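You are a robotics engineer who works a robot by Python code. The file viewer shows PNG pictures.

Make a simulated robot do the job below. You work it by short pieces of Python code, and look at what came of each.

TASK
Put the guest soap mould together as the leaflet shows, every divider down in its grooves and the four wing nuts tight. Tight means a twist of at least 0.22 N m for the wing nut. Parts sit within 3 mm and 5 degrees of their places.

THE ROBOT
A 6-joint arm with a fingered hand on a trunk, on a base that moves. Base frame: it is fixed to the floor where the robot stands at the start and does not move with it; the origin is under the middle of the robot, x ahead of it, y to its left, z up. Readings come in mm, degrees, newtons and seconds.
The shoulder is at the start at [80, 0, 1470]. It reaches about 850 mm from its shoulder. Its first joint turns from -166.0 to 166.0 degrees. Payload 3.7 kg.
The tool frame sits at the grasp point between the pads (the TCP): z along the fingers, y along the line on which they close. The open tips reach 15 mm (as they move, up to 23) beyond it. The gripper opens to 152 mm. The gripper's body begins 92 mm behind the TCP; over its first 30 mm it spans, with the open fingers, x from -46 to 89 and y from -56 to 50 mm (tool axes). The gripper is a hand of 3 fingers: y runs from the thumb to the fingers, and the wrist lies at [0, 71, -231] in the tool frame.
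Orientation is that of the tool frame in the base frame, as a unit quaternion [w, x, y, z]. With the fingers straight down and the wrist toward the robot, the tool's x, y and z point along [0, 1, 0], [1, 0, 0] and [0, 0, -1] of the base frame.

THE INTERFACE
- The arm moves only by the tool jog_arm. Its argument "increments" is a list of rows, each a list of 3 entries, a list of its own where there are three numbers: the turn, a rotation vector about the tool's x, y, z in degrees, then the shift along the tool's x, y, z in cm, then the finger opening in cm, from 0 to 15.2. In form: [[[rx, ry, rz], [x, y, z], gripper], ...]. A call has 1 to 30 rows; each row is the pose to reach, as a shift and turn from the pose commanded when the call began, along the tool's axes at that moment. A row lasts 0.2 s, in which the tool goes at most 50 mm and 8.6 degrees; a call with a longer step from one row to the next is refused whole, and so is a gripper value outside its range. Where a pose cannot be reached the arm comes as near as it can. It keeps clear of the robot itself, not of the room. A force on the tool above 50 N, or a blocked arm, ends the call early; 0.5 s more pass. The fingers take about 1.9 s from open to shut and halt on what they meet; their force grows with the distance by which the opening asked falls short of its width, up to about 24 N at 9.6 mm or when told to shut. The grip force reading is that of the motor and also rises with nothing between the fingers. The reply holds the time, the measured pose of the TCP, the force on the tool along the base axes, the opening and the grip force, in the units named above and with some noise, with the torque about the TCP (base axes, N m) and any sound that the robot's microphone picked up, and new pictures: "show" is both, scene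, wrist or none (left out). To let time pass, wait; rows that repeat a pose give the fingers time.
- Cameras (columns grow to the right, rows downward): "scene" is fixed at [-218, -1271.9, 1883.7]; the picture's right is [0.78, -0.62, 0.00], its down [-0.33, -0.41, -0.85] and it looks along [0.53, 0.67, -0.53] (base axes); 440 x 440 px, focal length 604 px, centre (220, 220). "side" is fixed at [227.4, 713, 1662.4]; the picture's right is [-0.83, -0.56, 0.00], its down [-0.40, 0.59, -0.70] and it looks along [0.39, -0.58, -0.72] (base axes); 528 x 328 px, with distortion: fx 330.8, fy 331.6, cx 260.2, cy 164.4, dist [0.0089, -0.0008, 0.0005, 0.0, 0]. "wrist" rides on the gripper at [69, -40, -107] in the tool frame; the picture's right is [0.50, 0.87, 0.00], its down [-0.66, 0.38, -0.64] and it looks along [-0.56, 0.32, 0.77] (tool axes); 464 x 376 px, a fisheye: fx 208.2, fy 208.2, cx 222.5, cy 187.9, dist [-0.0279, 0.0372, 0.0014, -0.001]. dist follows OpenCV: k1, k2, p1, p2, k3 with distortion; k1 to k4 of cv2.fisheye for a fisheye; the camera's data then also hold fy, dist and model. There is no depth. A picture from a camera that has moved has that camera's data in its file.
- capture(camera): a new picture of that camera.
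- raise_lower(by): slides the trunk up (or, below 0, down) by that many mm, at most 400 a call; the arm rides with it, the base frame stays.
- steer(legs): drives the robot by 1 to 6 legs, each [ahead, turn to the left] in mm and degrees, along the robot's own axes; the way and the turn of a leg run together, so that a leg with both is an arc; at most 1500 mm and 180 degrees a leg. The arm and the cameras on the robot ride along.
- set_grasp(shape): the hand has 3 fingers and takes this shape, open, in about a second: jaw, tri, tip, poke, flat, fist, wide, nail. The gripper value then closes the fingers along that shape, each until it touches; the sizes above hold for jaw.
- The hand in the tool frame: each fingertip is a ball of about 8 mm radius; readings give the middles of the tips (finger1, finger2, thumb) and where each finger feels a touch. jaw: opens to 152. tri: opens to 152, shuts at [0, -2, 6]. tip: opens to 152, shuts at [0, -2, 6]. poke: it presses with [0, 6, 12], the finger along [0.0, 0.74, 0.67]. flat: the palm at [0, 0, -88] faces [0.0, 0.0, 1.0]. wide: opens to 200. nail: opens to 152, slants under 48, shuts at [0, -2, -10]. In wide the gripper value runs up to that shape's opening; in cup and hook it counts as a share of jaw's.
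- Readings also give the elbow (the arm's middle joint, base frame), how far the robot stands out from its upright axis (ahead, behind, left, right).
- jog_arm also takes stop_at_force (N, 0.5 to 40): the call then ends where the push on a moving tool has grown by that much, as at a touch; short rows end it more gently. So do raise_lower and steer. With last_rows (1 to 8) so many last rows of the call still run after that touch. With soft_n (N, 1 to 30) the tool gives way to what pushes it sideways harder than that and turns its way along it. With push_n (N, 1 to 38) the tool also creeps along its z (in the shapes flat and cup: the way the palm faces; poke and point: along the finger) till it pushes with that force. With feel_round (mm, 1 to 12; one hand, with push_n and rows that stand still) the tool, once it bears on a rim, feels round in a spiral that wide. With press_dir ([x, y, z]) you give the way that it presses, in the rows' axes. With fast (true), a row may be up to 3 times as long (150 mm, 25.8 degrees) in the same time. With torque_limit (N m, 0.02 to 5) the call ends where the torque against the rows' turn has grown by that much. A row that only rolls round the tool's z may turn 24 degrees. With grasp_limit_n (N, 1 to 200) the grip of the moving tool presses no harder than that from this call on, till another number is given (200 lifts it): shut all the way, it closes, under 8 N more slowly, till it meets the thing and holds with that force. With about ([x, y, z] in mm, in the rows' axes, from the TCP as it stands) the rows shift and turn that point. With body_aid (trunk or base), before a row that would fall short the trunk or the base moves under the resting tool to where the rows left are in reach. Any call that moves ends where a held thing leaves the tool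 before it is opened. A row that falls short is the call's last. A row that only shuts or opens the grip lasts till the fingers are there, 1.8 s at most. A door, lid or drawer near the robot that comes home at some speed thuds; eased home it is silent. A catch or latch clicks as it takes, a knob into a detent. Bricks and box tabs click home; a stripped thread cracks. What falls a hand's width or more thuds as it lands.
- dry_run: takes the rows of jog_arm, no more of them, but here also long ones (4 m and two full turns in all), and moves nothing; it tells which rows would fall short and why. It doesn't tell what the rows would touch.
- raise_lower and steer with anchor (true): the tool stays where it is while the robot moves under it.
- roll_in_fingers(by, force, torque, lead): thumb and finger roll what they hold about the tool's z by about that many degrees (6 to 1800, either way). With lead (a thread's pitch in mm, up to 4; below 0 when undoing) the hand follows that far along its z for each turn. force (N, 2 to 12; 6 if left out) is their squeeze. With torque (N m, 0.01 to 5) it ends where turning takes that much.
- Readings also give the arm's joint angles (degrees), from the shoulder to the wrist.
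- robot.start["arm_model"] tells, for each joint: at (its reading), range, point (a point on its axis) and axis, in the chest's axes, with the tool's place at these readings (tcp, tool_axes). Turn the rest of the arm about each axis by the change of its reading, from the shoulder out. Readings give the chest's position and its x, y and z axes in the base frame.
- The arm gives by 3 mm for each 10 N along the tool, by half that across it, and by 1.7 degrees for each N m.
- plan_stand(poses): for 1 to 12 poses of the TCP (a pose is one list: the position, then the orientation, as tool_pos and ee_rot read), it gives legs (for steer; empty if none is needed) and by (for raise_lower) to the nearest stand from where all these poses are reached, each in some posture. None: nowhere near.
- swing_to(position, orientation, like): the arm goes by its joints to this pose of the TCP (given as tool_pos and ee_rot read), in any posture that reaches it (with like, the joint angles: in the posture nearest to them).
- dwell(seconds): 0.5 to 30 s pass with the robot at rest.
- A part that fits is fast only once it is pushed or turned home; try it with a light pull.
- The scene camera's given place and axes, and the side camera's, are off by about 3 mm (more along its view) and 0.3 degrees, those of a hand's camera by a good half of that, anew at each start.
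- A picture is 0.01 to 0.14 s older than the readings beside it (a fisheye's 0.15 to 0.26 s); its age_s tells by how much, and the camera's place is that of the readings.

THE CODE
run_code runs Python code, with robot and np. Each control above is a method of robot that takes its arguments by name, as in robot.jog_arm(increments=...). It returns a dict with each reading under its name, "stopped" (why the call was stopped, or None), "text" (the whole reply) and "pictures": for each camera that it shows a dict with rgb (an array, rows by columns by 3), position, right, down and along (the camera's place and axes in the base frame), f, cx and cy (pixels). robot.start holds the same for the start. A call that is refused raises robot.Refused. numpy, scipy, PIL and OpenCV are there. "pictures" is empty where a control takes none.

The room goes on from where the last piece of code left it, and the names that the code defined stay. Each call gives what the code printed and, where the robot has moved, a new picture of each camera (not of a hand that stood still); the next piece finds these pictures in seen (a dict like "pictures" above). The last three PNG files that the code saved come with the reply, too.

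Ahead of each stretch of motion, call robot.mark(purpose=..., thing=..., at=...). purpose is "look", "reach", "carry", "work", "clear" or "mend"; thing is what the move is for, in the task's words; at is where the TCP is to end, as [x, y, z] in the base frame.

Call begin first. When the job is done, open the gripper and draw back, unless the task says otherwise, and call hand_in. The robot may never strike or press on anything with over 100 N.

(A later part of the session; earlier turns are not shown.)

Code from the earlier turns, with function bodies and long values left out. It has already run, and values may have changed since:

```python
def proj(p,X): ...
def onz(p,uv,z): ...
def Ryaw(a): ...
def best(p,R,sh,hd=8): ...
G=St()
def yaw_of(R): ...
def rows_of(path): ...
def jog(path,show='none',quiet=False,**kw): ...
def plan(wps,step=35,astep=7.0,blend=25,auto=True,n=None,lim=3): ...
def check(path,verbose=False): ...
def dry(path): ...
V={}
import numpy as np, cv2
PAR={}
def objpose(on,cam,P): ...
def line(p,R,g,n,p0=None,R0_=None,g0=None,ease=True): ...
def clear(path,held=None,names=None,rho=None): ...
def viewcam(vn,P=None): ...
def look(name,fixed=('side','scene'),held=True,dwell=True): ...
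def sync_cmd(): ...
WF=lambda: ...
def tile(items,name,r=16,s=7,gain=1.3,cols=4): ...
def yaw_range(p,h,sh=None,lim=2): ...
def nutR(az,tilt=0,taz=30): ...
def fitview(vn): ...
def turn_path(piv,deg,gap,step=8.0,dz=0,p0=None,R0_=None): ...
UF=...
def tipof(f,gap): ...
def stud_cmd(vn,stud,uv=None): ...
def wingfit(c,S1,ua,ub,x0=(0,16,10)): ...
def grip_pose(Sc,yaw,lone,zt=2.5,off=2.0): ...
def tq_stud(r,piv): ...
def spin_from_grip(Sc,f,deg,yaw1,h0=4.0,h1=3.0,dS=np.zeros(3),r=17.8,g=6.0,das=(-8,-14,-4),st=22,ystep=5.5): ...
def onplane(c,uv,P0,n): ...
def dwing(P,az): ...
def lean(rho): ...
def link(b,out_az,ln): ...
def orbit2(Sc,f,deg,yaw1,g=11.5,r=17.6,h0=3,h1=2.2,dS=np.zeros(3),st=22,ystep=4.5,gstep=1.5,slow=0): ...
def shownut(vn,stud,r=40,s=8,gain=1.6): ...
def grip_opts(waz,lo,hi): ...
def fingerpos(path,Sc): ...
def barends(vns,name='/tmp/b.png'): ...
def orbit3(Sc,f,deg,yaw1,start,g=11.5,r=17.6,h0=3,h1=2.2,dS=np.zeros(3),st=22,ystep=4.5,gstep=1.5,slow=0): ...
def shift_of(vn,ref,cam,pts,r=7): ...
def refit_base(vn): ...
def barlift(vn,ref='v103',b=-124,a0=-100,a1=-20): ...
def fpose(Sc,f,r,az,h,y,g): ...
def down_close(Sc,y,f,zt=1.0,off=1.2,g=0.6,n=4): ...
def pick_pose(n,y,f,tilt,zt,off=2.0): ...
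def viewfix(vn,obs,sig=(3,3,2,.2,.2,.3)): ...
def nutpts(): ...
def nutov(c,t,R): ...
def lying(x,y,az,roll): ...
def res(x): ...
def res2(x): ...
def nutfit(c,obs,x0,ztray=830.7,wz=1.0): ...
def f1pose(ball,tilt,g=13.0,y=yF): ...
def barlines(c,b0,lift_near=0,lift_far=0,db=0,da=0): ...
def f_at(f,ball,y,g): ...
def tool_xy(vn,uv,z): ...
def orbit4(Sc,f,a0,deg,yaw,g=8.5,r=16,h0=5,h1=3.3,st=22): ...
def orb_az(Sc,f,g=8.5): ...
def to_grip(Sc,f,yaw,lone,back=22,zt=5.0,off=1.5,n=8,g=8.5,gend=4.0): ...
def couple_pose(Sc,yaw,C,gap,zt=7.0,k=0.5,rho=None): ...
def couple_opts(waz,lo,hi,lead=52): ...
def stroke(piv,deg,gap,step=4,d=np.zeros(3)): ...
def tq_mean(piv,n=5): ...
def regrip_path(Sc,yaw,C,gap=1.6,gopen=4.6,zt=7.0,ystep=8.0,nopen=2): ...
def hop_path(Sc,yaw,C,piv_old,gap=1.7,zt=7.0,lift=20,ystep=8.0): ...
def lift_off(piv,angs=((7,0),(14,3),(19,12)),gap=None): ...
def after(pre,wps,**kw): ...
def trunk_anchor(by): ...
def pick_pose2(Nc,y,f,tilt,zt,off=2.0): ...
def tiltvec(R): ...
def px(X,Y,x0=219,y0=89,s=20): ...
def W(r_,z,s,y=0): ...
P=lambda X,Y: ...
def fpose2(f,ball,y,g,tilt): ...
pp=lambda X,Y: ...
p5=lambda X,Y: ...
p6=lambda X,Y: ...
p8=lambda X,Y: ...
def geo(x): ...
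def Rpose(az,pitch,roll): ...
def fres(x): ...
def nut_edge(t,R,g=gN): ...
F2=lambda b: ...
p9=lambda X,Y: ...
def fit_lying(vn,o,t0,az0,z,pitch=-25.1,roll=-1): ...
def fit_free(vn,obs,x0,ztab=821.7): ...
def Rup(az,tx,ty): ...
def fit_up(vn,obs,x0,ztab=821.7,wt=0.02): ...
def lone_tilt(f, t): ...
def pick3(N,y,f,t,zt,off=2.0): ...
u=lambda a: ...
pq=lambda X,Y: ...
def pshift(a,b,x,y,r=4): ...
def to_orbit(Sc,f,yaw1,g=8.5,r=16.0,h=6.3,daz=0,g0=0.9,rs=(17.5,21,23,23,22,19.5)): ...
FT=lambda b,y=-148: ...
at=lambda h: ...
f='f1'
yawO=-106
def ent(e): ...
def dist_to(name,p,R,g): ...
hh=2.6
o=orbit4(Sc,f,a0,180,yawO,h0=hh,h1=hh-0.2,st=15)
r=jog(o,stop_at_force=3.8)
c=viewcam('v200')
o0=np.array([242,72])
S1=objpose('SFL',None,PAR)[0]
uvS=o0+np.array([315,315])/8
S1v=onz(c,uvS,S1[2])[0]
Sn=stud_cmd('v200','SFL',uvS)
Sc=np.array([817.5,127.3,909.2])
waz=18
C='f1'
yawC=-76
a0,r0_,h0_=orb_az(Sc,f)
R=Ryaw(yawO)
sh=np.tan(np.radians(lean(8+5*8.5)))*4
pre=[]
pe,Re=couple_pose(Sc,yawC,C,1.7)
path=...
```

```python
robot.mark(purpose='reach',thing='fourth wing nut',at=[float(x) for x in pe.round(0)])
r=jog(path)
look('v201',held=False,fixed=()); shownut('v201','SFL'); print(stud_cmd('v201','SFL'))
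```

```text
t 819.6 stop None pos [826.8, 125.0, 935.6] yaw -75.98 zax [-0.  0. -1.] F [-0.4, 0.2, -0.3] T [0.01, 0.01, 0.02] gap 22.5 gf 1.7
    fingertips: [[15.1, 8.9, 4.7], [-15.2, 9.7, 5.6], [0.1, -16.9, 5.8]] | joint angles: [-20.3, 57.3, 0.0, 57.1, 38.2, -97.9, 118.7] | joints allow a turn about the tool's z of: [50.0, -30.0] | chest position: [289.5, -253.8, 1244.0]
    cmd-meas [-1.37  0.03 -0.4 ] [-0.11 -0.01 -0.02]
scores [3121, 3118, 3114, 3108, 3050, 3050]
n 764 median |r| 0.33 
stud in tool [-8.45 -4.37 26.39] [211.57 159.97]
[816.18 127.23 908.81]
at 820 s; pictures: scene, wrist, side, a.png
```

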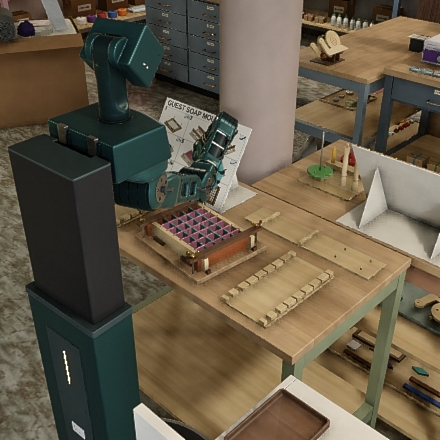

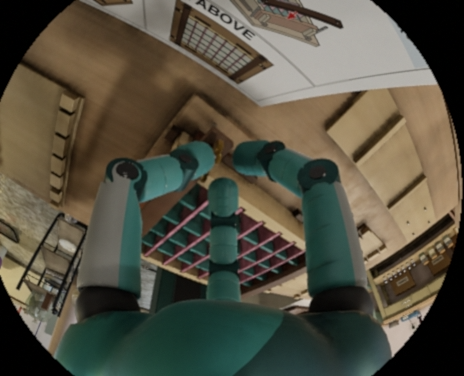

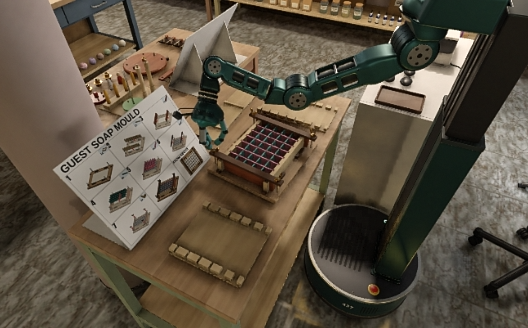

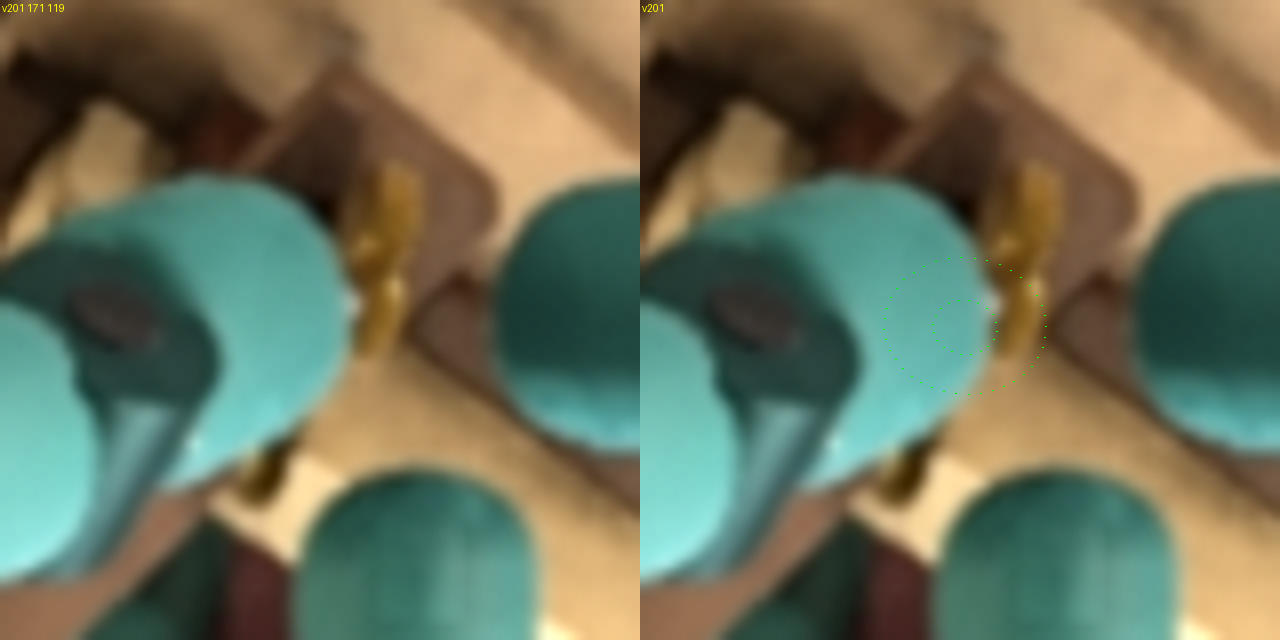

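```python
Sc=np.array([816.7,127.4,909.0])
pe,Re=couple_pose(Sc,yawC,C,1.7)
r=jog([(pe+[0,0,z],Re,1.7) for z in (11,4,0)],stop_at_force=6)
if r['stopped']: sync_cmd()
else:
    robot.mark(purpose='work',thing='fourth wing nut',at=[float(x) for x in pe.round(0)])
    piv=-UF[C]*(8+5*1.7)/2
    pth=stroke(piv,-50,1.7,step=6,d=[0.3,-0.6,0])
    assert check(pth)>2
    r=jog(pth,torque_limit=0.3)
    if r['stopped']: sync_cmd()
    tq_mean(piv,3)
look('v202',held=False,fixed=(),dwell=False); shownut('v202','SFL'); print(stud_cmd('v202','SFL'))
```

```text
t 821.3 stop None pos [824.0, 125.6, 914.7] yaw -76.11 zax [-0. -0. -1.] F [0.4, 0.3, -1.1] T [0.02, 0.02, 0.02] gap 16.4 gf 0.1
    fingertips: [[15.1, 7.9, 6.4], [-15.4, 7.8, 6.2], [0.6, -16.8, 6.2]] | joint angles: [-20.4, 55.8, 0.0, 56.1, 37.9, -95.9, 117.4] | joints allow a turn about the tool's z of: [50.0, -30.0] | chest position: [289.4, -253.8, 1244.0]
    cmd-meas [ 0.63 -0.47  1.3 ] [ 0.01 -0.11  0.11]
rows 10 min margin 7.0
t 823.8 stop None pos [819.7, 117.8, 914.4] yaw -125.75 zax [-0.  0. -1.] F [-1.7, -1.1, -0.2] T [-0.01, -0.05, 0.15] gap 18.1 gf 3.8
    fingertips: [[12.1, 8.5, 5.4], [-15.4, 7.8, 6.2], [-0.3, -18.1, 6.3]] | touch: [-, [-18.3, 4.5, 3.9], [2.5, -12.4, 6.4]] | joint angles: [-24.6, 46.1, 0.0, 76.9, 11.6, -84.6, 164.9] | joints allow a turn about the tool's z of: [0.0, -90.0] | chest position: [289.4, -254.0, 1244.0]
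    cmd-meas [0.66 1.46 1.6 ] [-0.04 -0.11 -0.25]
tq [0.11 0.13 0.09] mean 0.110 F [-2.49, -0.66, -0.14]
scores [3246, 3245, 3244, 3230, 3227, 3224]
n 781 median |r| 0.31 
stud in tool [-6.73 -3.96  7.52] [212.07 173.34]
[817.24 126.42 908.48]
at 825 s; pictures: scene, wrist, side, a.png
```

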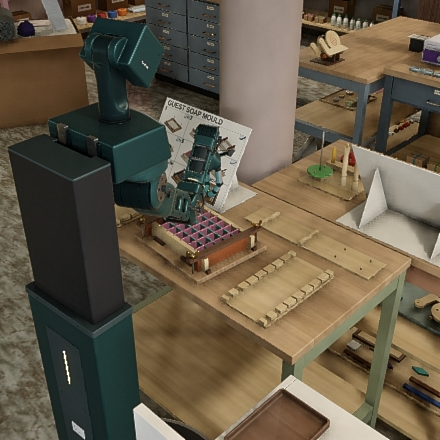

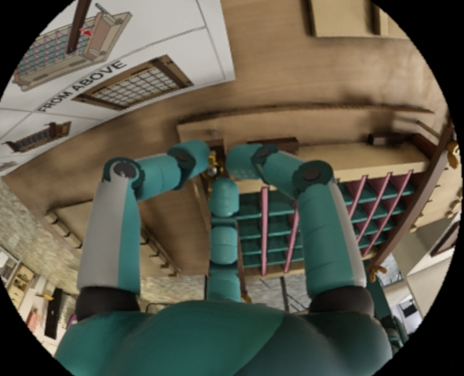

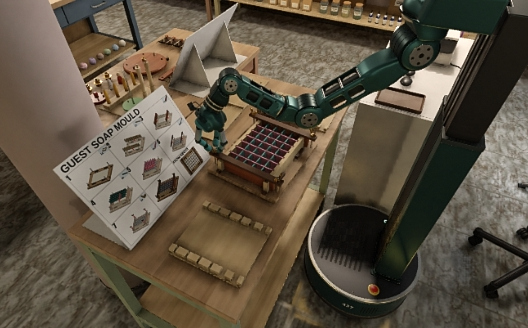

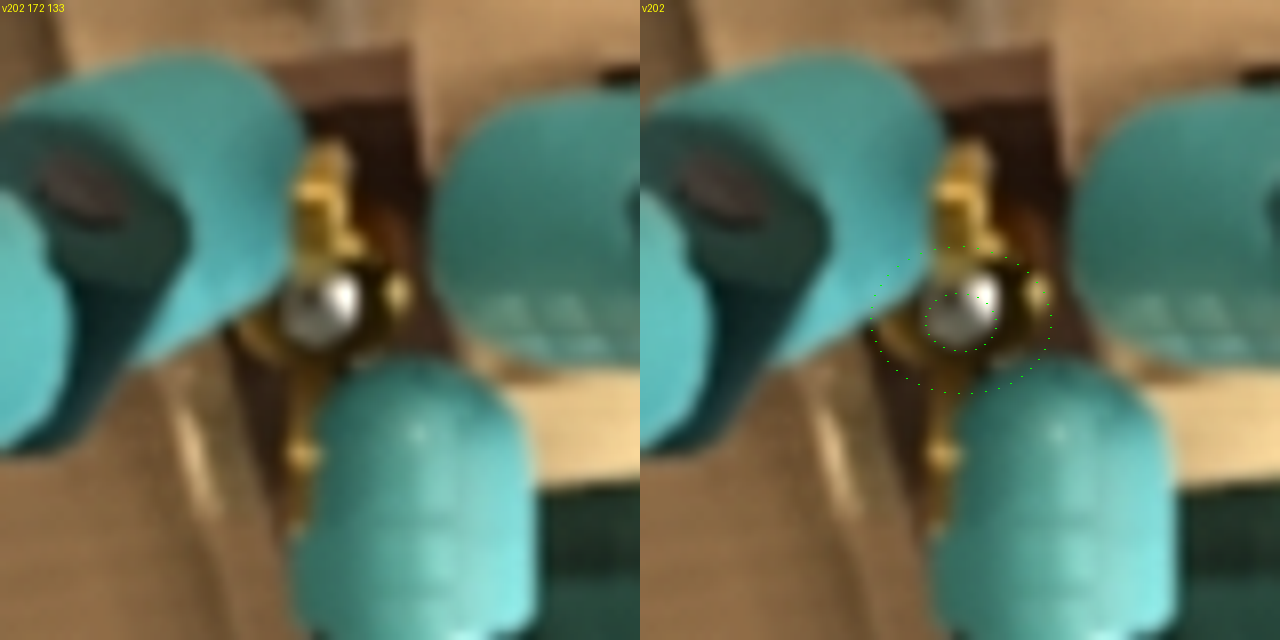

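```python
c=viewcam('v202'); o0=np.array([172,133])
S1=objpose('SFL',None,PAR)[0]; uvS=o0+np.array([320,315])/8
S1v=onz(c,uvS,S1[2])[0]
wf=wingfit(c,S1v,o0+np.array([322,170])/8,o0+np.array([300,490])/8); print(wf)
waz=wf[0][0]; print(couple_opts(waz,-100,-30,lead=53))
```

```text
(array([-10.4,  16.3,   3.8]), array([0.93, 0.07, 1.07, 0.08]))
[(-47.4, 'th')]
at 825 s; pictures: none, as the robot has not moved
```

```python
C2='th'; yawC=-46.5
Sc=np.array([817.0,127.6,909.3])
path=hop_path(Sc,yawC,C2,piv)
assert check(path)>2; fingerpos(path[-4:],Sc); dry(path)
robot.mark(purpose='reach',thing='fourth wing nut',at=[float(x) for x in path[-1][0].round(0)])
r=jog(path[:-3])
r=jog(path[-3:],stop_at_force=6)
if r['stopped']: sync_cmd()
else:
    C=C2; piv=-UF[C]*(8+5*1.7)/2
    robot.mark(purpose='work',thing='fourth wing nut',at=[float(x) for x in G.p.round(0)])
    pth=stroke(piv,-79,1.7,step=6,d=[0.0,-0.8,0])
    assert check(pth)>2
    r=jog(pth,torque_limit=0.3)
    if r['stopped']: sync_cmd()
    tq_mean(piv,4)
look('v203',held=False,fixed=(),dwell=False); shownut('v203','SFL'); print(stud_cmd('v203','SFL'))
```

```text
rows 14 min margin 7.7
1.7 ['f1 r14 az43 h17', 'f2 r14 az-136 h17', 'th r25 az133 h17']
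1.7 ['f1 r14 az43 h11', 'f2 r14 az-136 h11', 'th r25 az133 h11']
1.7 ['f1 r14 az43 h5', 'f2 r14 az-136 h5', 'th r25 az133 h5']
1.7 ['f1 r14 az43 h1', 'f2 r14 az-136 h1', 'th r25 az133 h1']
every row is in reach
fingertips at the last pose, as now bent (base frame): [[821.0, 136.0, 913.0], [807.0, 118.0, 910.0], [799.0, 147.0, 910.0]]
t 826.8 stop stopped in row 5: the held thing left the tool; the commanded pose is now the measured one pos [824.2, 121.5, 926.7] yaw -102.86 zax [ 0. -0. -1.] F [-0.5, -0.5, -0.1] T [-0.01, 0.0, -0.01] gap 16.7 gf 0.1
    fingertips: [[14.5, 8.3, 5.9], [-12.9, 8.0, 6.4], [-0.2, -16.6, 6.3]] | joint angles: [-22.2, 50.2, 0.0, 70.8, 26.3, -89.6, 143.6] | joints allow a turn about the tool's z of: [30.0, -60.0] | chest position: [289.0, -253.6, 1244.1] | stopped in row 5: the held thing left the tool; the commanded pose is now the measured one
    cmd-meas [0. 0. 0.] [0. 0. 0.]
Traceback (most recent call last):
  File "code411", line 7, in <module>
    r=jog(path[-3:],stop_at_force=6)
  File "code11", line 32, in jog
    r=robot.jog_arm(increments=rows_of(path),show=show,**kw); upd(r)
Refused: row 1 steps farther than a row can; nothing moved
at 827 s; pictures: scene, wrist, side
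```

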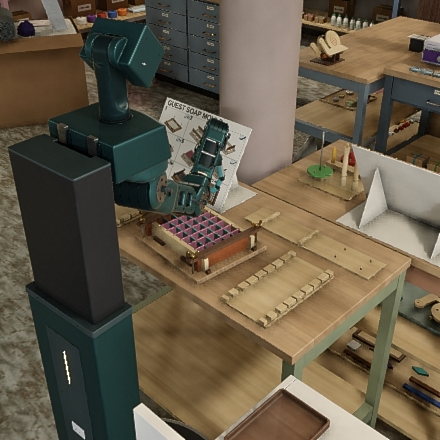

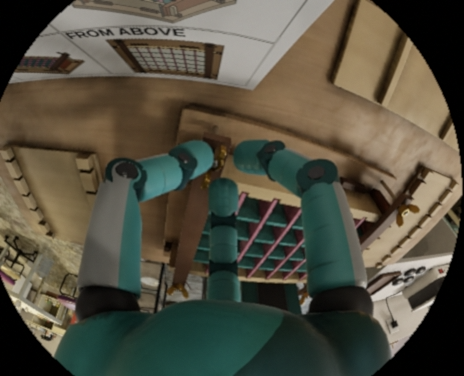

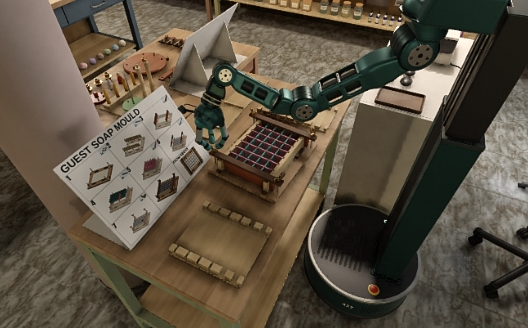

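```python
sync_cmd()
rest_=[q for q in path if yaw_of(q[1])>yaw_of(G.R)+1.5]
print([round(yaw_of(q[1]),1) for q in rest_],yaw_of(G.R),[q[0][2].round(1) for q in rest_])
if abs(yaw_of(rest_[0][1])-yaw_of(G.R))>8.3: rest_=line(rest_[0][0],rest_[0][1],1.7,2)[:1]+rest_
r=jog(rest_[:-3])
assert not r['stopped']
r=jog(rest_[-3:],stop_at_force=6)
if r['stopped']: sync_cmd()
else:
    C=C2; piv=-UF[C]*(8+5*1.7)/2
    robot.mark(purpose='work',thing='fourth wing nut',at=[float(x) for x in G.p.round(0)])
    pth=stroke(piv,-79,1.7,step=6,d=[0.0,-0.8,0])
    assert check(pth)>2
    r=jog(pth,torque_limit=0.3)
    if r['stopped']: sync_cmd()
    tq_mean(piv,4)
look('v203',held=False,fixed=(),dwell=False); shownut('v203','SFL'); print(stud_cmd('v203','SFL'))
```

```text
[np.float64(-97.2), np.float64(-89.4), np.float64(-81.6), np.float64(-73.8), np.float64(-66.0), np.float64(-58.2), np.float64(-50.4), np.float64(-46.5), np.float64(-46.5), np.float64(-46.5), np.float64(-46.5)] -103.03064593699095 [np.float64(932.0), np.float64(936.0), np.float64(936.1), np.float64(936.2), np.float64(936.2), np.float64(936.2), np.float64(936.3), np.float64(932.3), np.float64(926.3), np.float64(920.3), np.float64(916.3)]
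t 828.7 stop None pos [811.0, 134.2, 931.4] yaw -46.57 zax [ 0. -0. -1.] F [0.4, 0.2, 0.5] T [0.02, -0.03, -0.01] gap 16.7 gf 0.1
    fingertips: [[14.6, 7.9, 6.7], [-12.9, 8.0, 6.4], [-0.2, -16.6, 6.3]] | joint angles: [-21.7, 65.4, 0.0, 38.5, 41.3, -107.2, 91.1] | joints allow a turn about the tool's z of: [80.0, -10.0] | chest position: [289.5, -253.8, 1244.0]
    cmd-meas [ 0.32 -0.62  0.9 ] [0.21 0.08 0.07]
t 829.7 stop None pos [811.8, 131.9, 915.4] yaw -46.67 zax [ 0. -0. -1.] F [0.4, -0.5, 0.4] T [-0.02, 0.02, 0.0] gap 16.7 gf 0.0
    fingertips: [[14.6, 7.9, 6.7], [-12.9, 8.0, 6.4], [-0.2, -16.6, 6.3]] | joint angles: [-21.6, 64.4, 0.0, 37.3, 40.8, -105.5, 89.7] | joints allow a turn about the tool's z of: [80.0, -10.0] | chest position: [289.5, -253.8, 1244.0]
    cmd-meas [-0.48  1.68  0.9 ] [0.17 0.19 0.17]
rows 14 min margin 6.8
t 833.8 stop None pos [821.4, 132.9, 916.8] yaw -124.91 zax [-0.  0. -1.] F [0.9, 1.1, -1.2] T [-0.02, 0.03, 0.27] gap 16.7 gf 0.0
    fingertips: [[14.6, 7.9, 6.7], [-16.2, 8.5, 7.3], [-0.2, -16.6, 6.3]] | touch: [[13.8, 15.0, 4.4], [-12.9, 3.9, 7.3], -] | joint angles: [-25.6, 47.9, 0.0, 73.3, 11.8, -82.7, 164.6] | joints allow a turn about the tool's z of: [0.0, -80.0] | chest position: [289.7, -253.4, 1244.0]
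    cmd-meas [ 0.39  0.62 -0.5 ] [-0.14 -0.07 -0.59]
tq [0.25 0.27 0.27 0.23] mean 0.258 F [0.11, 1.24, -1.59]
scores [3199, 3193, 3182, 3170, 3101, 2577]
n 775 median |r| 0.32 
stud in tool [0.41 8.82 8.23] [233.76 172.95]
[817.   126.1  908.07]
at 836 s; pictures: scene, wrist, side, a.png
```

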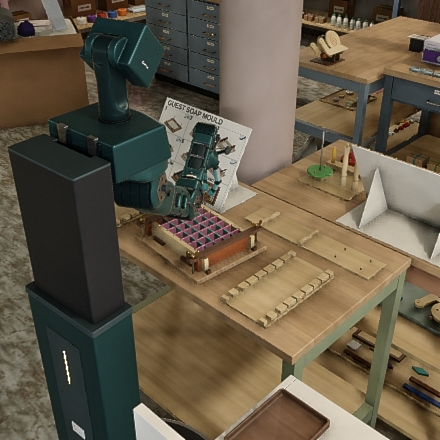

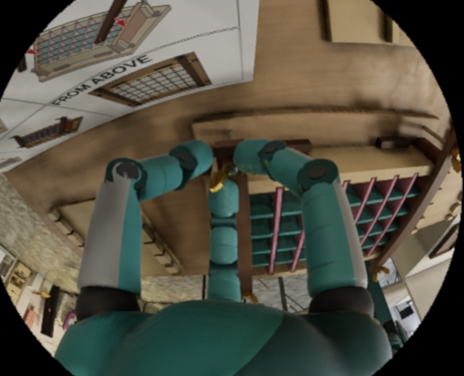

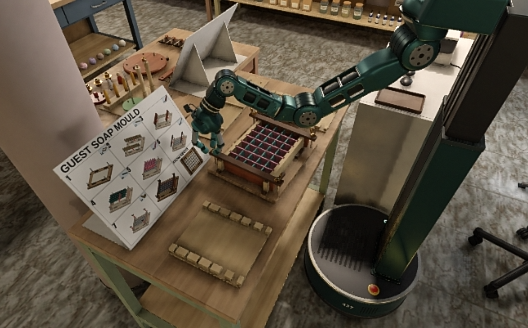

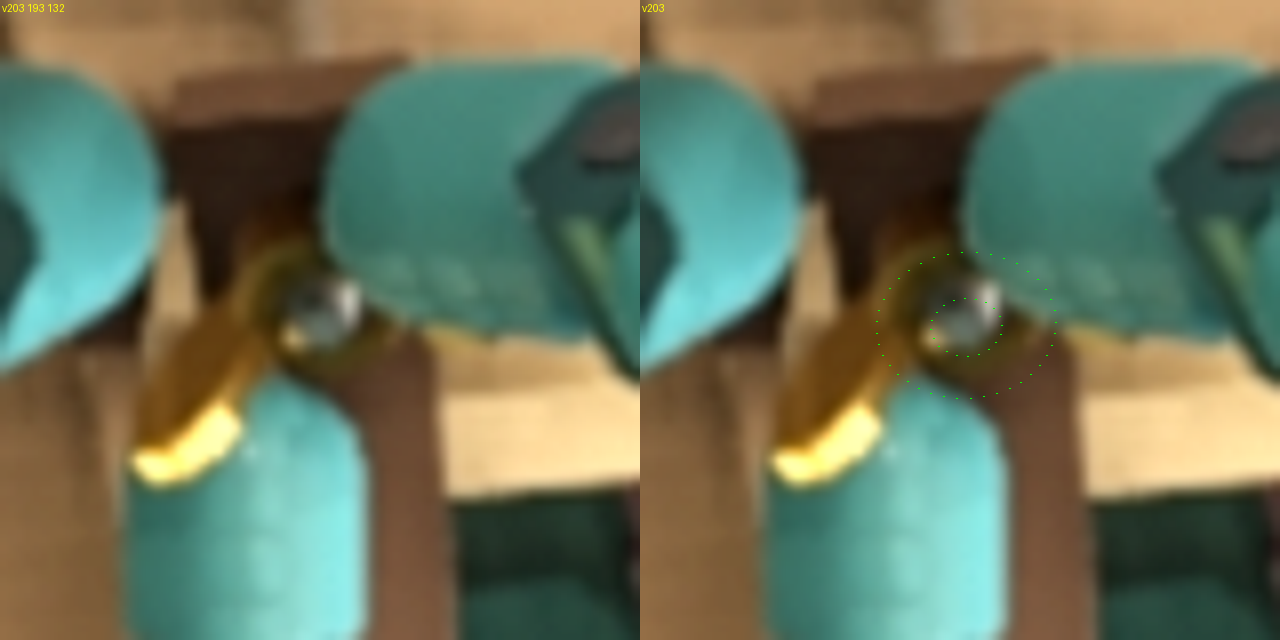

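```python
c=viewcam('v203'); o0=np.array([193,132])
S1=objpose('SFL',None,PAR)[0]; uvS=o0+np.array([322,315])/8
S1v=onz(c,uvS,S1[2])[0]
for z in (3,4.5,6):
    w=onz(c,o0+np.array([175,455])/8,S1[2]+z)[0]-S1v; print(z,w,np.degrees(np.arctan2(w[1],w[0])),np.hypot(*w[:2]))
for y in (-36,-38,-40,-42,-44):
    pe,Re=couple_pose(Sc,y,'f2',2.0); m,q=best(pe,Re,G.sh,G.hd); m2,q2=best(pe+[0,0,20],Re,G.sh,G.hd); print(y,m,None if q is None else q.round(0),m2)
```

```text
3 [-11.81  13.53   3.  ] 131.11880397691235 17.962265276339537
4.5 [-10.57  13.35   4.5 ] 128.37069503366806 17.03385371200488
6 [-9.34 13.18  6.  ] 125.31375563214618 16.149078936455332
-36 6.33768596485811 [ -20.   69.   27.   39. -109.   77.] 3.075776345884748
-38 5.989975355441359 [ -20.   67.   31.   40. -109.   80.] 3.0571572785101466
-40 5.942116241574027 [ -20.   66.   34.   40. -109.   82.] 3.2100727818717303
-42 6.07844007123613 [ -20.   65.   36.   41. -109.   85.] 3.4840474311152008
-44 6.342867417637592 [ -20.   64.   39.   41. -109.   87.] 3.8489399810164144
at 836 s; pictures: none, as the robot has not moved
```

```python
C2='f2'; yawC=-36.5; gp=2.1
Sc=np.array([817.0,127.6,909.5])
path=hop_path(Sc,yawC,C2,piv,gap=gp,lift=18)
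path[0]=(path[0][0],path[0][1],1.7); path[1]=(path[1][0],path[1][1],1.7)
assert check(path)>2; fingerpos(path[-2:],Sc); dry(path); clear(path,names=[])
robot.mark(purpose='reach',thing='fourth wing nut',at=[float(x) for x in path[-1][0].round(0)])
r=jog(path[:-3])
assert not r['stopped']
r=jog(path[-3:],stop_at_force=6)
if r['stopped']: sync_cmd()
else:
    C=C2; piv=-UF[C]*(8+5*gp)/2
    robot.mark(purpose='work',thing='fourth wing nut',at=[float(x) for x in G.p.round(0)])
    pth=stroke(piv,-48,gp,step=4,d=[0.0,-0.6,0])
    assert check(pth)>2
    r=jog(pth,torque_limit=0.3)
    if r['stopped']: sync_cmd()
    tq_mean(piv,4)
look('v204',held=False,fixed=(),dwell=False); shownut('v204','SFL'); print(stud_cmd('v204','SFL'))
```

```text
rows 16 min margin 3.4
2.1 ['f1 r16 az-6 h5', 'f2 r28 az-97 h5', 'th r16 az174 h5']
2.1 ['f1 r16 az-6 h1', 'f2 r28 az-97 h1', 'th r16 az174 h1']
every row is in reach
fingertips at the last pose, as now bent (base frame): [[831.0, 125.0, 910.0], [814.0, 101.0, 910.0], [802.0, 128.0, 910.0]]
0:stud/h 0:stud/h 2:stud/h 7:stud/h 10:stud/h 12:stud/h 11:stud/h 11:stud/h 11:stud/h 11:stud/h 12:stud/h 12:stud/h 9:stud/h 6:stud/h 3:stud/h 3:stud/h
t 838.7 stop None pos [815.1, 119.1, 931.2] yaw -36.51 zax [ 0.    0.01 -1.  ] F [-0.4, 0.1, 0.0] T [0.01, -0.01, 0.02] gap 20.0 gf 0.1
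    fingertips: [[17.1, 10.5, 5.6], [-16.0, 8.7, 5.1], [-0.4, -18.6, 6.1]] | joint angles: [-20.4, 68.4, 0.0, 31.4, 40.1, -111.2, 79.5] | joints allow a turn about the tool's z of: [90.0, 0.0] | chest position: [289.4, -253.8, 1244.0]
    cmd-meas [ 0.85 -0.69 -0.7 ] [-0.36  0.2   0.01]
t 839.7 stop None pos [815.4, 118.5, 917.6] yaw -36.77 zax [-0.  0. -1.] F [0.4, -0.4, 0.1] T [-0.03, -0.01, 0.03] gap 20.0 gf 0.0
    fingertips: [[17.1, 10.5, 5.6], [-16.0, 8.7, 5.1], [-0.4, -18.6, 6.1]] | joint angles: [-20.3, 68.0, 0.0, 29.4, 39.5, -109.2, 77.9] | joints allow a turn about the tool's z of: [90.0, 0.0] | chest position: [289.4, -253.8, 1244.0]
    cmd-meas [ 0.55 -0.09 -1.1 ] [-0.26 -0.    0.27]
rows 13 min margin 6.0
t 843.2 stop stopped in row 12: the torque grew by the amount asked; the commanded pose is now the measured one pos [807.7, 119.8, 916.6] yaw -78.52 zax [-0.  0. -1.] F [0.6, -0.7, -0.4] T [0.0, -0.01, 0.26] gap 20.5 gf 0.1
    fingertips: [[17.8, 10.0, 7.4], [-16.0, 8.7, 5.1], [-0.4, -18.6, 6.1]] | touch: [[11.4, 10.9, 6.8], -, [6.5, -21.4, 2.8]] | joint angles: [-20.9, 51.7, 0.0, 65.1, 37.5, -98.1, 122.5] | joints allow a turn about the tool's z of: [50.0, -50.0] | chest position: [289.3, -254.0, 1244.1] | stopped in row 12: the torque grew by the amount asked; the commanded pose is now the measured one
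    cmd-meas [0. 0. 0.] [0. 0. 0.]
tq [0.29 0.32 0.24 0.32] mean 0.292 F [1.38, -1.12, 0.36]
scores [3208, 3187, 3174, 3156, 3021, 2897]
n 810 median |r| 0.37 
stud in tool [10.27 -7.94  5.72] [219.24 153.29]
[817.52 130.04 909.77]
at 845 s; pictures: scene, wrist, side, a.png
```

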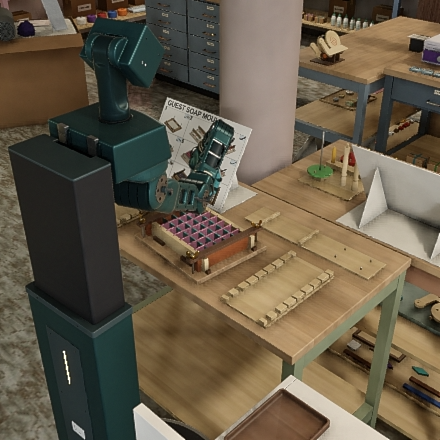

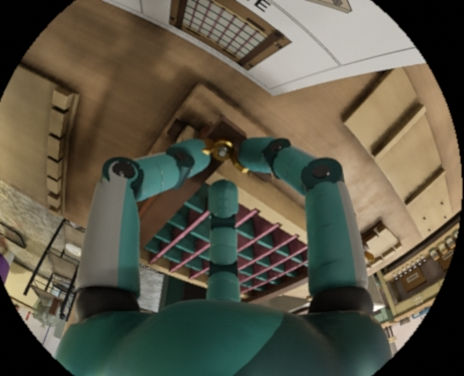

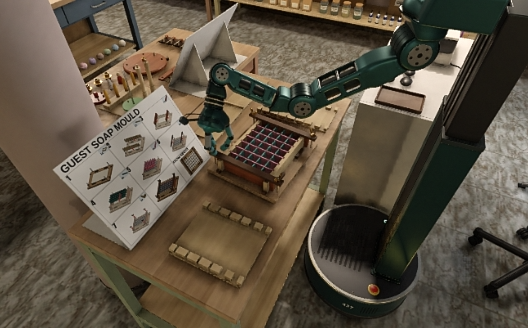

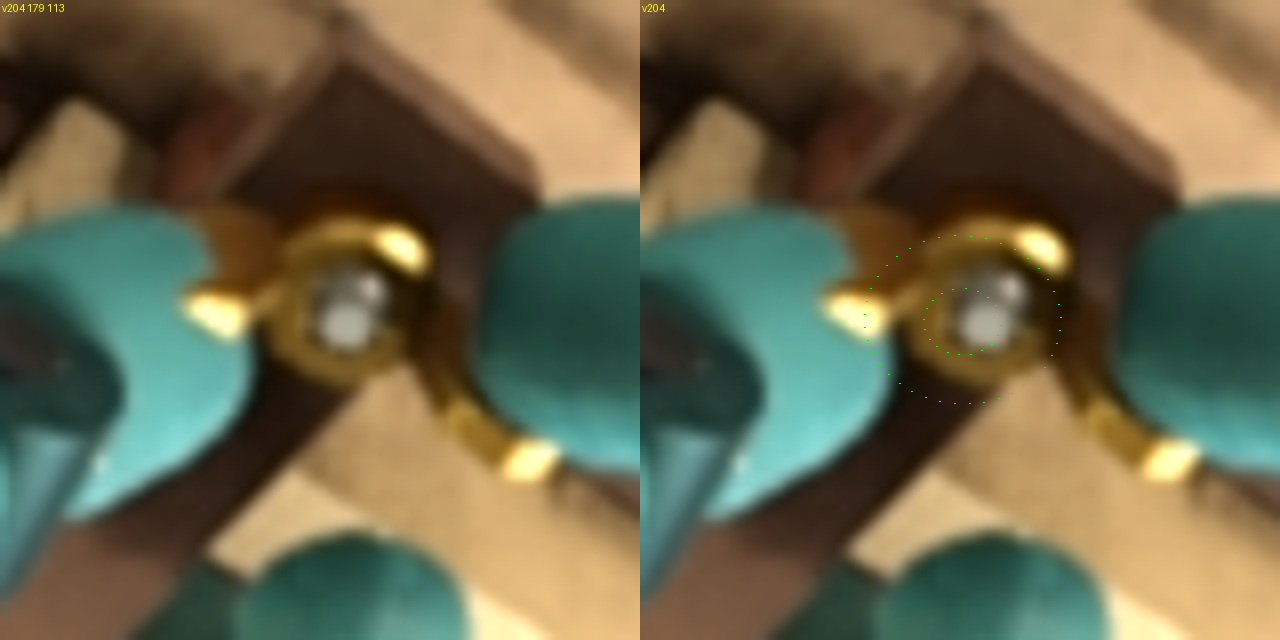

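```python
c=viewcam('v204'); o0=np.array([179,113])
S1=objpose('SFL',None,PAR)[0]; uvS=o0+np.array([345,325])/8
S1v=onz(c,uvS,S1[2])[0]; print(S1v-S1)
print(wingfit(c,S1v,o0+np.array([210,310])/8,o0+np.array([530,460])/8))
SN_=objpose('SNL',None,PAR)[0]; print(SN_)
for h in (1244,1300,1350,1400,1440,1475): print(h,yaw_range(SN_+[0,0,7],h))
# wing azimuth of near-left nut from the latest pictures
for vn in ('v200','v202','v204'):
    c=viewcam(vn); print(vn,proj(c,SN_))
tile([(vn,proj(viewcam(vn),SN_)[0],vn,[]) for vn in ('v200','v202','v200i')],'/tmp/a.png',r=20,s=12,gain=1.6,cols=3)
print([k for k in V if k.startswith('v18')])
```

```text
[ 1.  -1.5  0. ]
(array([102.9,  13.2,   8.6]), array([-3.84,  0.1 , -4.04, -0.42]))
[569.48 117.62 908.14]
1244 (-104, -78)
1300 (-108, -54)
1350 (-108, -40)
1400 (-110, -26)
1440 (-112, -14)
1475 (-112, 2)
v200 [[212.19 289.46]]
v202 [[240.57 300.78]]
v204 [[114.88 274.31]]
['v18', 'v18i', 'v18c', 'v180', 'v181', 'v182', 'v183', 'v184', 'v184i', 'v184c', 'v185', 'v186', 'v187', 'v188', 'v189']
at 845 s; pictures: a.png
```

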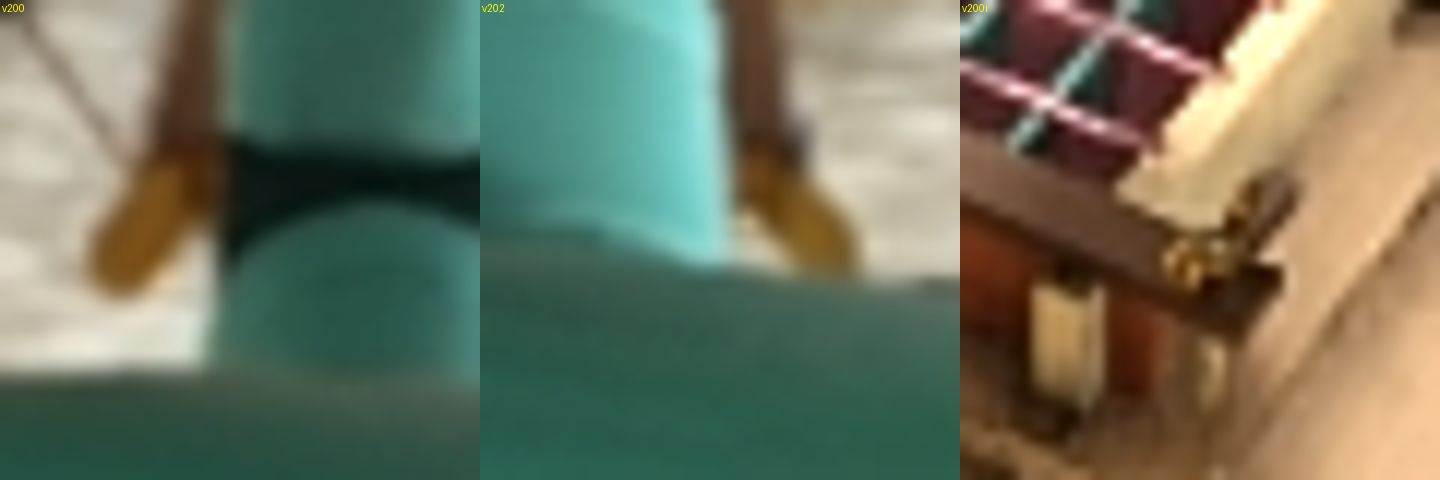

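```python
ScN=np.array([569.3,117.2,908.0])
for h in (1440,1460,1475,1490):
    s=np.r_[G.sh[:2],h]; row=[]
    for y in (10,5,0,-5,-10,-20,-30,-60,-100,-106,-110,-114):
        pe,Re=couple_pose(ScN,y,'f1',1.7); m=min(best(pe,Re,s,G.hd)[0],best(pe+[0,0,20],Re,s,G.hd)[0]); row.append('%d:%.0f'%(y,m))
    print(h,row)
for x in (720,680,640,600):
    for y in (-40,-50,-60,-70):
        p=np.array([x,122,950.]); print(x,y,[round(best(p,Ryaw(y),np.r_[G.sh[:2],h],G.hd)[0]) for h in (1244,1300,1360,1420,1475)])
print([l for l in G.last['text'].split('\n') if 'trunk' in l], G.sh)
```

```text
1440 ['10:-10', '5:-8', '0:-6', '-5:-4', '-10:-2', '-20:3', '-30:8', '-60:24', '-100:16', '-106:9', '-110:5', '-114:-0']
1460 ['10:-6', '5:-4', '0:-2', '-5:-0', '-10:2', '-20:6', '-30:11', '-60:27', '-100:18', '-106:10', '-110:5', '-114:0']
1475 ['10:-3', '5:-1', '0:0', '-5:2', '-10:4', '-20:9', '-30:14', '-60:30', '-100:19', '-106:11', '-110:6', '-114:1']
1490 ['10:0', '5:2', '0:3', '-5:5', '-10:7', '-20:11', '-30:16', '-60:32', '-100:20', '-106:12', '-110:6', '-114:1']
720 -40 [-10, -4, 3, 12, 23]
720 -50 [-5, 0, 8, 16, 26]
720 -60 [-1, 5, 12, 21, 30]
720 -70 [2, 9, 17, 26, 35]
680 -40 [-12, -6, 1, 9, 18]
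680 -50 [-7, -2, 6, 14, 23]
680 -60 [-4, 3, 10, 19, 28]
680 -70 [0, 7, 15, 24, 33]
640 -40 [-13, -7, 0, 8, 17]
640 -50 [-9, -3, 5, 13, 22]
640 -60 [-5, 1, 9, 18, 27]
640 -70 [-2, 5, 14, 23, 32]
600 -40 [-13, -8, 0, 8, 16]
600 -50 [-10, -3, 4, 13, 22]
600 -60 [-6, 1, 9, 18, 27]
600 -70 [-3, 4, 14, 23, 33]
['trunk travel left (down, up): [-604.0, 236.0]'] [ 367.97 -237.91 1244.  ]
at 845 s; pictures: none, as the robot has not moved
```

```python
pre=lift_off(piv,angs=((7,0),(14,3),(19,13),(20,26)))
path=pre+after(pre,[(np.array([735,122,948.]),-72,2.1)],auto=False)
assert check(path)>2; clear(path); dry(path)
robot.mark(purpose='clear',thing='fourth wing nut',at=[float(x) for x in pre[-1][0].round(0)])
r=jog(path)
assert not r['stopped']
yawC=-7; C='f1'; gp=2.1
pe,Re=couple_pose(ScN,yawC,C,gp)
robot.mark(purpose='reach',thing='third wing nut',at=[float(x) for x in pe.round(0)])
r=trunk_anchor(233)
look('v205',held=False,fixed=('side','scene')); shownut('v205','SNL'); print(stud_cmd('v205','SNL'))
```

```text
rows 8 min margin 4.2
0:stud/h 1:stud/h 3:stud/h 11:stud/h 18:stud/h 20:stud/h 32:stud/h 36:BL_/h
every row is in reach
fingertips at the last pose, as now bent (base frame): [[754.0, 118.0, 941.0], [722.0, 108.0, 942.0], [729.0, 140.0, 942.0]]
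t 847.4 stop None pos [735.4, 124.3, 947.5] yaw -71.81 zax [ 0.  0. -1.] F [0.1, 0.9, 0.1] T [0.0, 0.01, 0.01] gap 19.9 gf 0.0
    fingertips: [[16.8, 8.7, 5.9], [-16.0, 8.7, 5.1], [-0.4, -18.6, 6.1]] | joint angles: [-25.6, 45.7, 0.0, 85.9, 40.5, -110.6, 130.7] | joints allow a turn about the tool's z of: [50.0, -10.0] | chest position: [289.5, -253.9, 1244.0]
    cmd-meas [-0.4 -2.3  0.5] [-0.02  0.11 -0.19]
t 851.3 stop None pos [735.4, 124.1, 947.1] yaw -71.70 zax [ 0.  0. -1.] F [-0.5, 0.4, 0.3] T [0.03, 0.02, 0.02] gap 19.9 gf 0.0
    fingertips: [[16.8, 8.7, 5.9], [-16.0, 8.7, 5.1], [-0.4, -18.6, 6.1]] | joint angles: [-25.6, 35.5, 0.0, 53.2, 38.7, -77.0, 103.7] | chest position: [289.4, -253.8, 1475.9]
(array([ 0.14,  0.52, -1.17]), array([-0.01, -0.  , -0.  ])) [735.14 122.52 946.83] [ 367.87 -237.81 1475.9 ]
scores [3530, 3523, 3523, 3523, 3522, 3522]
n 796 median |r| 0.35 
stud in tool [-158.6   -46.17   37.97] [126.53 232.42]
[570.04 117.42 908.86]
at 852 s; pictures: scene, wrist, side, a.png
```

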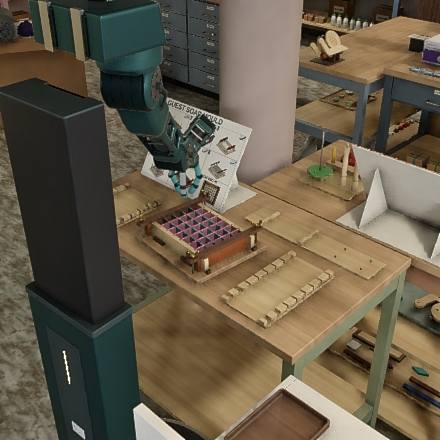

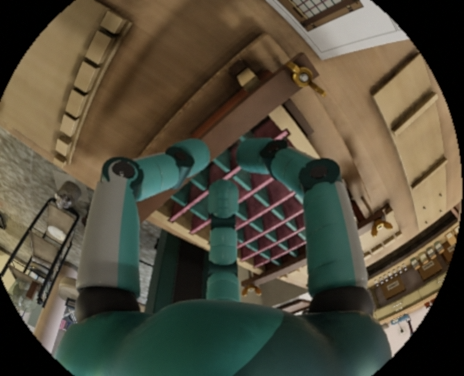

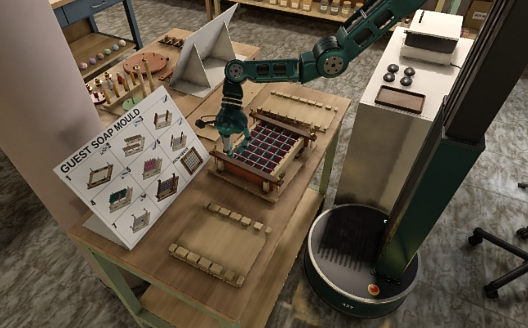

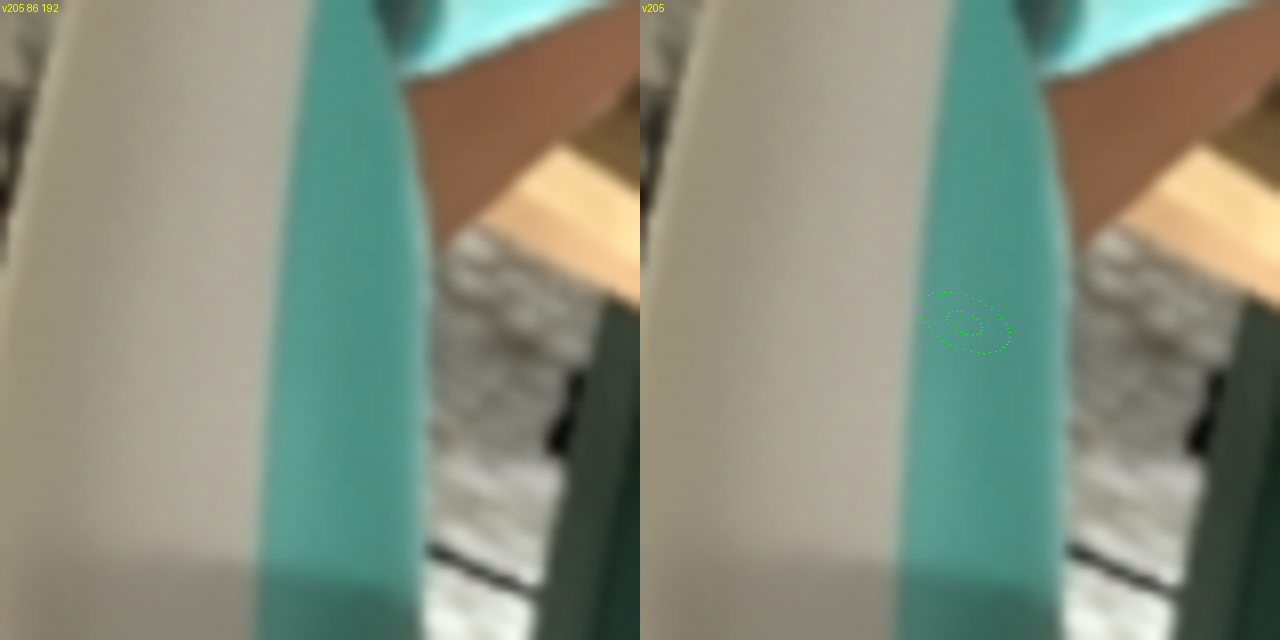

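```python
Sc=np.array([569.5,117.3,908.3])
pe,Re=couple_pose(Sc,yawC,C,gp)
path=plan([(pe+[0,0,27],yawC,gp),(pe+[0,0,21],yawC,gp)],auto=False,step=30)
m=check(path); clear(path); dry(path)
rr=robot.dry_run(increments=rows_of(path+[(pe+[0,0,z],Re,gp) for z in (10,0)]))['text']; print(rr)
assert m>2 and 'every row is in reach' in rr
r=jog(path)
look('v206',held=False,fixed=()); shownut('v206','SNL'); print(stud_cmd('v206','SNL'))
```

```text
rows 11 min margin 2.9
36:BL_/h 35:BL_/h 35:BL_/h 35:BL_/h 34:BL_/h 34:BL_/h 33:BL_/h 25:stud/h 18:stud/h 16:stud/h 12:stud/h
every row is in reach
fingertips at the last pose, as now bent (base frame): [[586.0, 140.0, 931.0], [582.0, 108.0, 931.0], [556.0, 127.0, 931.0]]
every row is in reach
fingertips at the last pose, as now bent (base frame): [[586.0, 140.0, 910.0], [582.0, 108.0, 910.0], [556.0, 127.0, 910.0]]
t 854.5 stop None pos [575.5, 125.3, 935.8] yaw -6.89 zax [ 0. -0. -1.] F [0.5, -0.6, 0.1] T [0.0, 0.0, 0.02] gap 19.9 gf 0.0
    fingertips: [[16.8, 8.7, 5.9], [-16.0, 8.7, 5.1], [-0.4, -18.6, 6.1]] | joint angles: [-40.6, 27.2, 0.0, 66.2, 36.2, -112.0, 67.3] | joints allow a turn about the tool's z of: [100.0, -10.0] | chest position: [289.7, -253.4, 1475.8]
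    cmd-meas [-0.43 -0.61  0.5 ] [ 0.09  0.08 -0.11]
scores [3178, 3174, 3173, 3172, 3171, 3171]
n 757 median |r| 0.37 
stud in tool [-7.71 -6.06 25.48] [209.98 158.95]
[568.11 117.78 910.82]
at 855 s; pictures: scene, wrist, side, a.png
```

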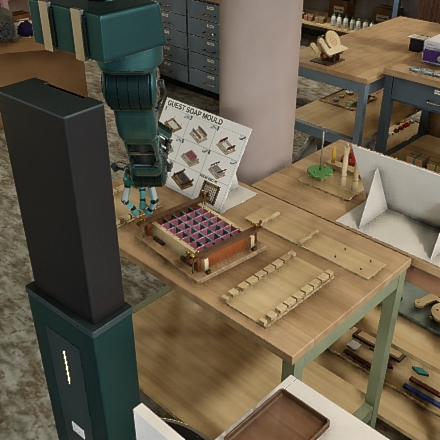

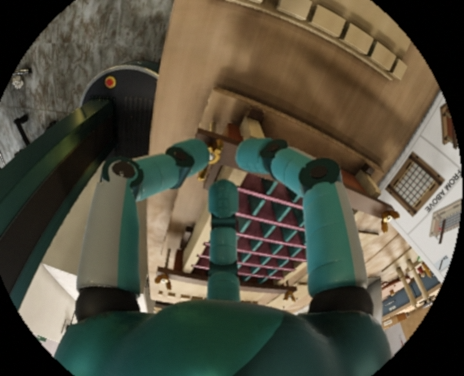

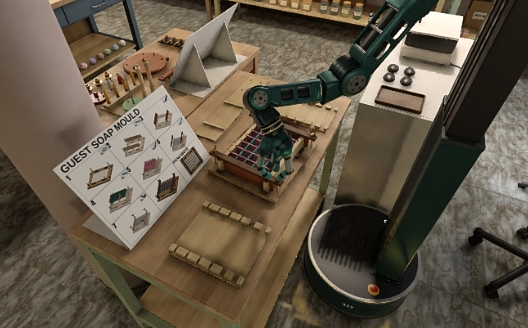

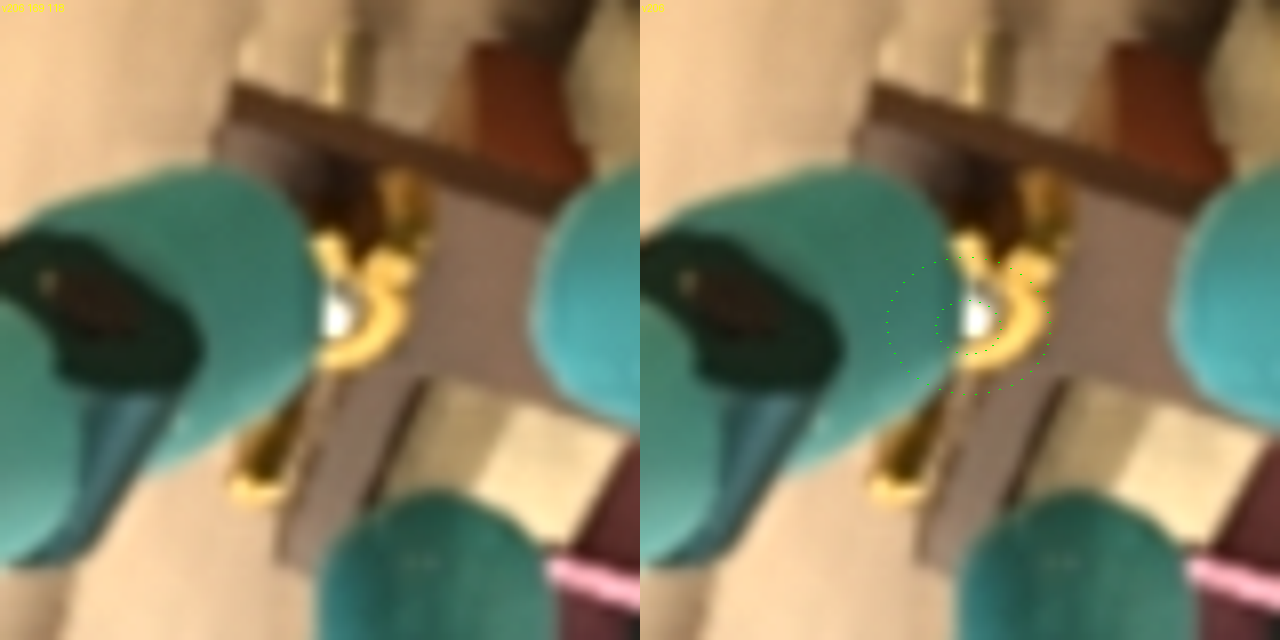

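```python
c=viewcam('v206'); o0=np.array([169,118])
S1=objpose('SNL',None,PAR)[0]; uvS=o0+np.array([330,320])/8
S1v=onz(c,uvS,S1[2])[0]; print(S1v-S1)
print(wingfit(c,S1v,o0+np.array([410,215])/8,o0+np.array([256,485])/8))
print(stud_cmd('v206','SNL',uvS))
```

```text
[-0.12  0.86  0.  ]
(array([86.2, 16.3,  6.2]), array([-0.18, -0.02, -0.2 , -0.01]))
[568.   118.64 910.83]
at 855 s; pictures: none, as the robot has not moved
```

```python
def stroke2(piv,deg,gap,step,d):
    path=turn_path(piv,deg,gap,step=step); n=len(path)
    return [(p+np.array(d)*(i+1)/n,R,g) for i,(p,R,g) in enumerate(path)]
Sc=np.array([568.4,118.1,909.6])
pe,Re=couple_pose(Sc,yawC,C,gp)
r=jog([(pe+[0,0,z],Re,gp) for z in (11,4,0)],stop_at_force=6)
if r['stopped']: sync_cmd()
else:
    robot.mark(purpose='work',thing='third wing nut',at=[float(x) for x in pe.round(0)])
    piv=-UF[C]*(8+5*gp)/2
    pth=stroke2(piv,-103,gp,7,[1.0,-1.2,-1.3])
    assert check(pth)>2; dry(pth)
    r=jog(pth,torque_limit=0.3)
    if r['stopped']: sync_cmd()
    tq_mean(piv,2)
look('v207',held=False,fixed=(),dwell=False); shownut('v207','SNL'); print(stud_cmd('v207','SNL'))
```

```text
t 856.2 stop None pos [573.0, 126.2, 916.5] yaw -6.89 zax [ 0. -0. -1.] F [0.5, -0.8, -0.1] T [-0.01, -0.03, 0.03] gap 19.9 gf 0.0
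    fingertips: [[16.8, 8.7, 5.9], [-16.0, 8.7, 5.1], [-0.4, -18.6, 6.1]] | joint angles: [-40.9, 27.6, 0.0, 61.0, 35.3, -108.0, 64.6] | joints allow a turn about the tool's z of: [100.0, -20.0] | chest position: [289.5, -253.6, 1475.8]
    cmd-meas [ 0.97 -0.71  0.1 ] [ 0.01  0.16 -0.11]
rows 16 min margin 7.0
every row is in reach
fingertips at the last pose, as now bent (base frame): [[587.0, 96.0, 910.0], [557.0, 107.0, 910.0], [582.0, 128.0, 910.0]]
t 859.9 stop None pos [576.3, 109.7, 916.7] yaw -110.04 zax [-0.  0. -1.] F [0.8, -0.2, 0.6] T [0.0, -0.01, 0.05] gap 20.2 gf 0.0
    fingertips: [[16.8, 8.7, 5.9], [-17.3, 10.4, 6.2], [-0.4, -18.6, 6.1]] | touch: [-, [-21.6, 4.7, 5.3], [2.3, -11.5, 5.8]] | joint angles: [-45.1, 6.3, 0.0, 92.8, 10.2, -60.2, 164.7] | joints allow a turn about the tool's z of: [0.0, -110.0] | chest position: [289.6, -253.9, 1475.8]
    cmd-meas [-0.95  0.11 -1.4 ] [-0.15 -0.21  0.04]
tq [0.06 0.04] mean 0.047 F [0.33, -0.49, -0.08]
scores [6163, 4729, 3909, 3791, 3773, 3769]
n 1142 median |r| 0.17 
stud in tool [-8.04 -3.05  8.96] [212.44 173.98]
[568.84 115.43 906.34]
at 861 s; pictures: scene, wrist, side, a.png
```

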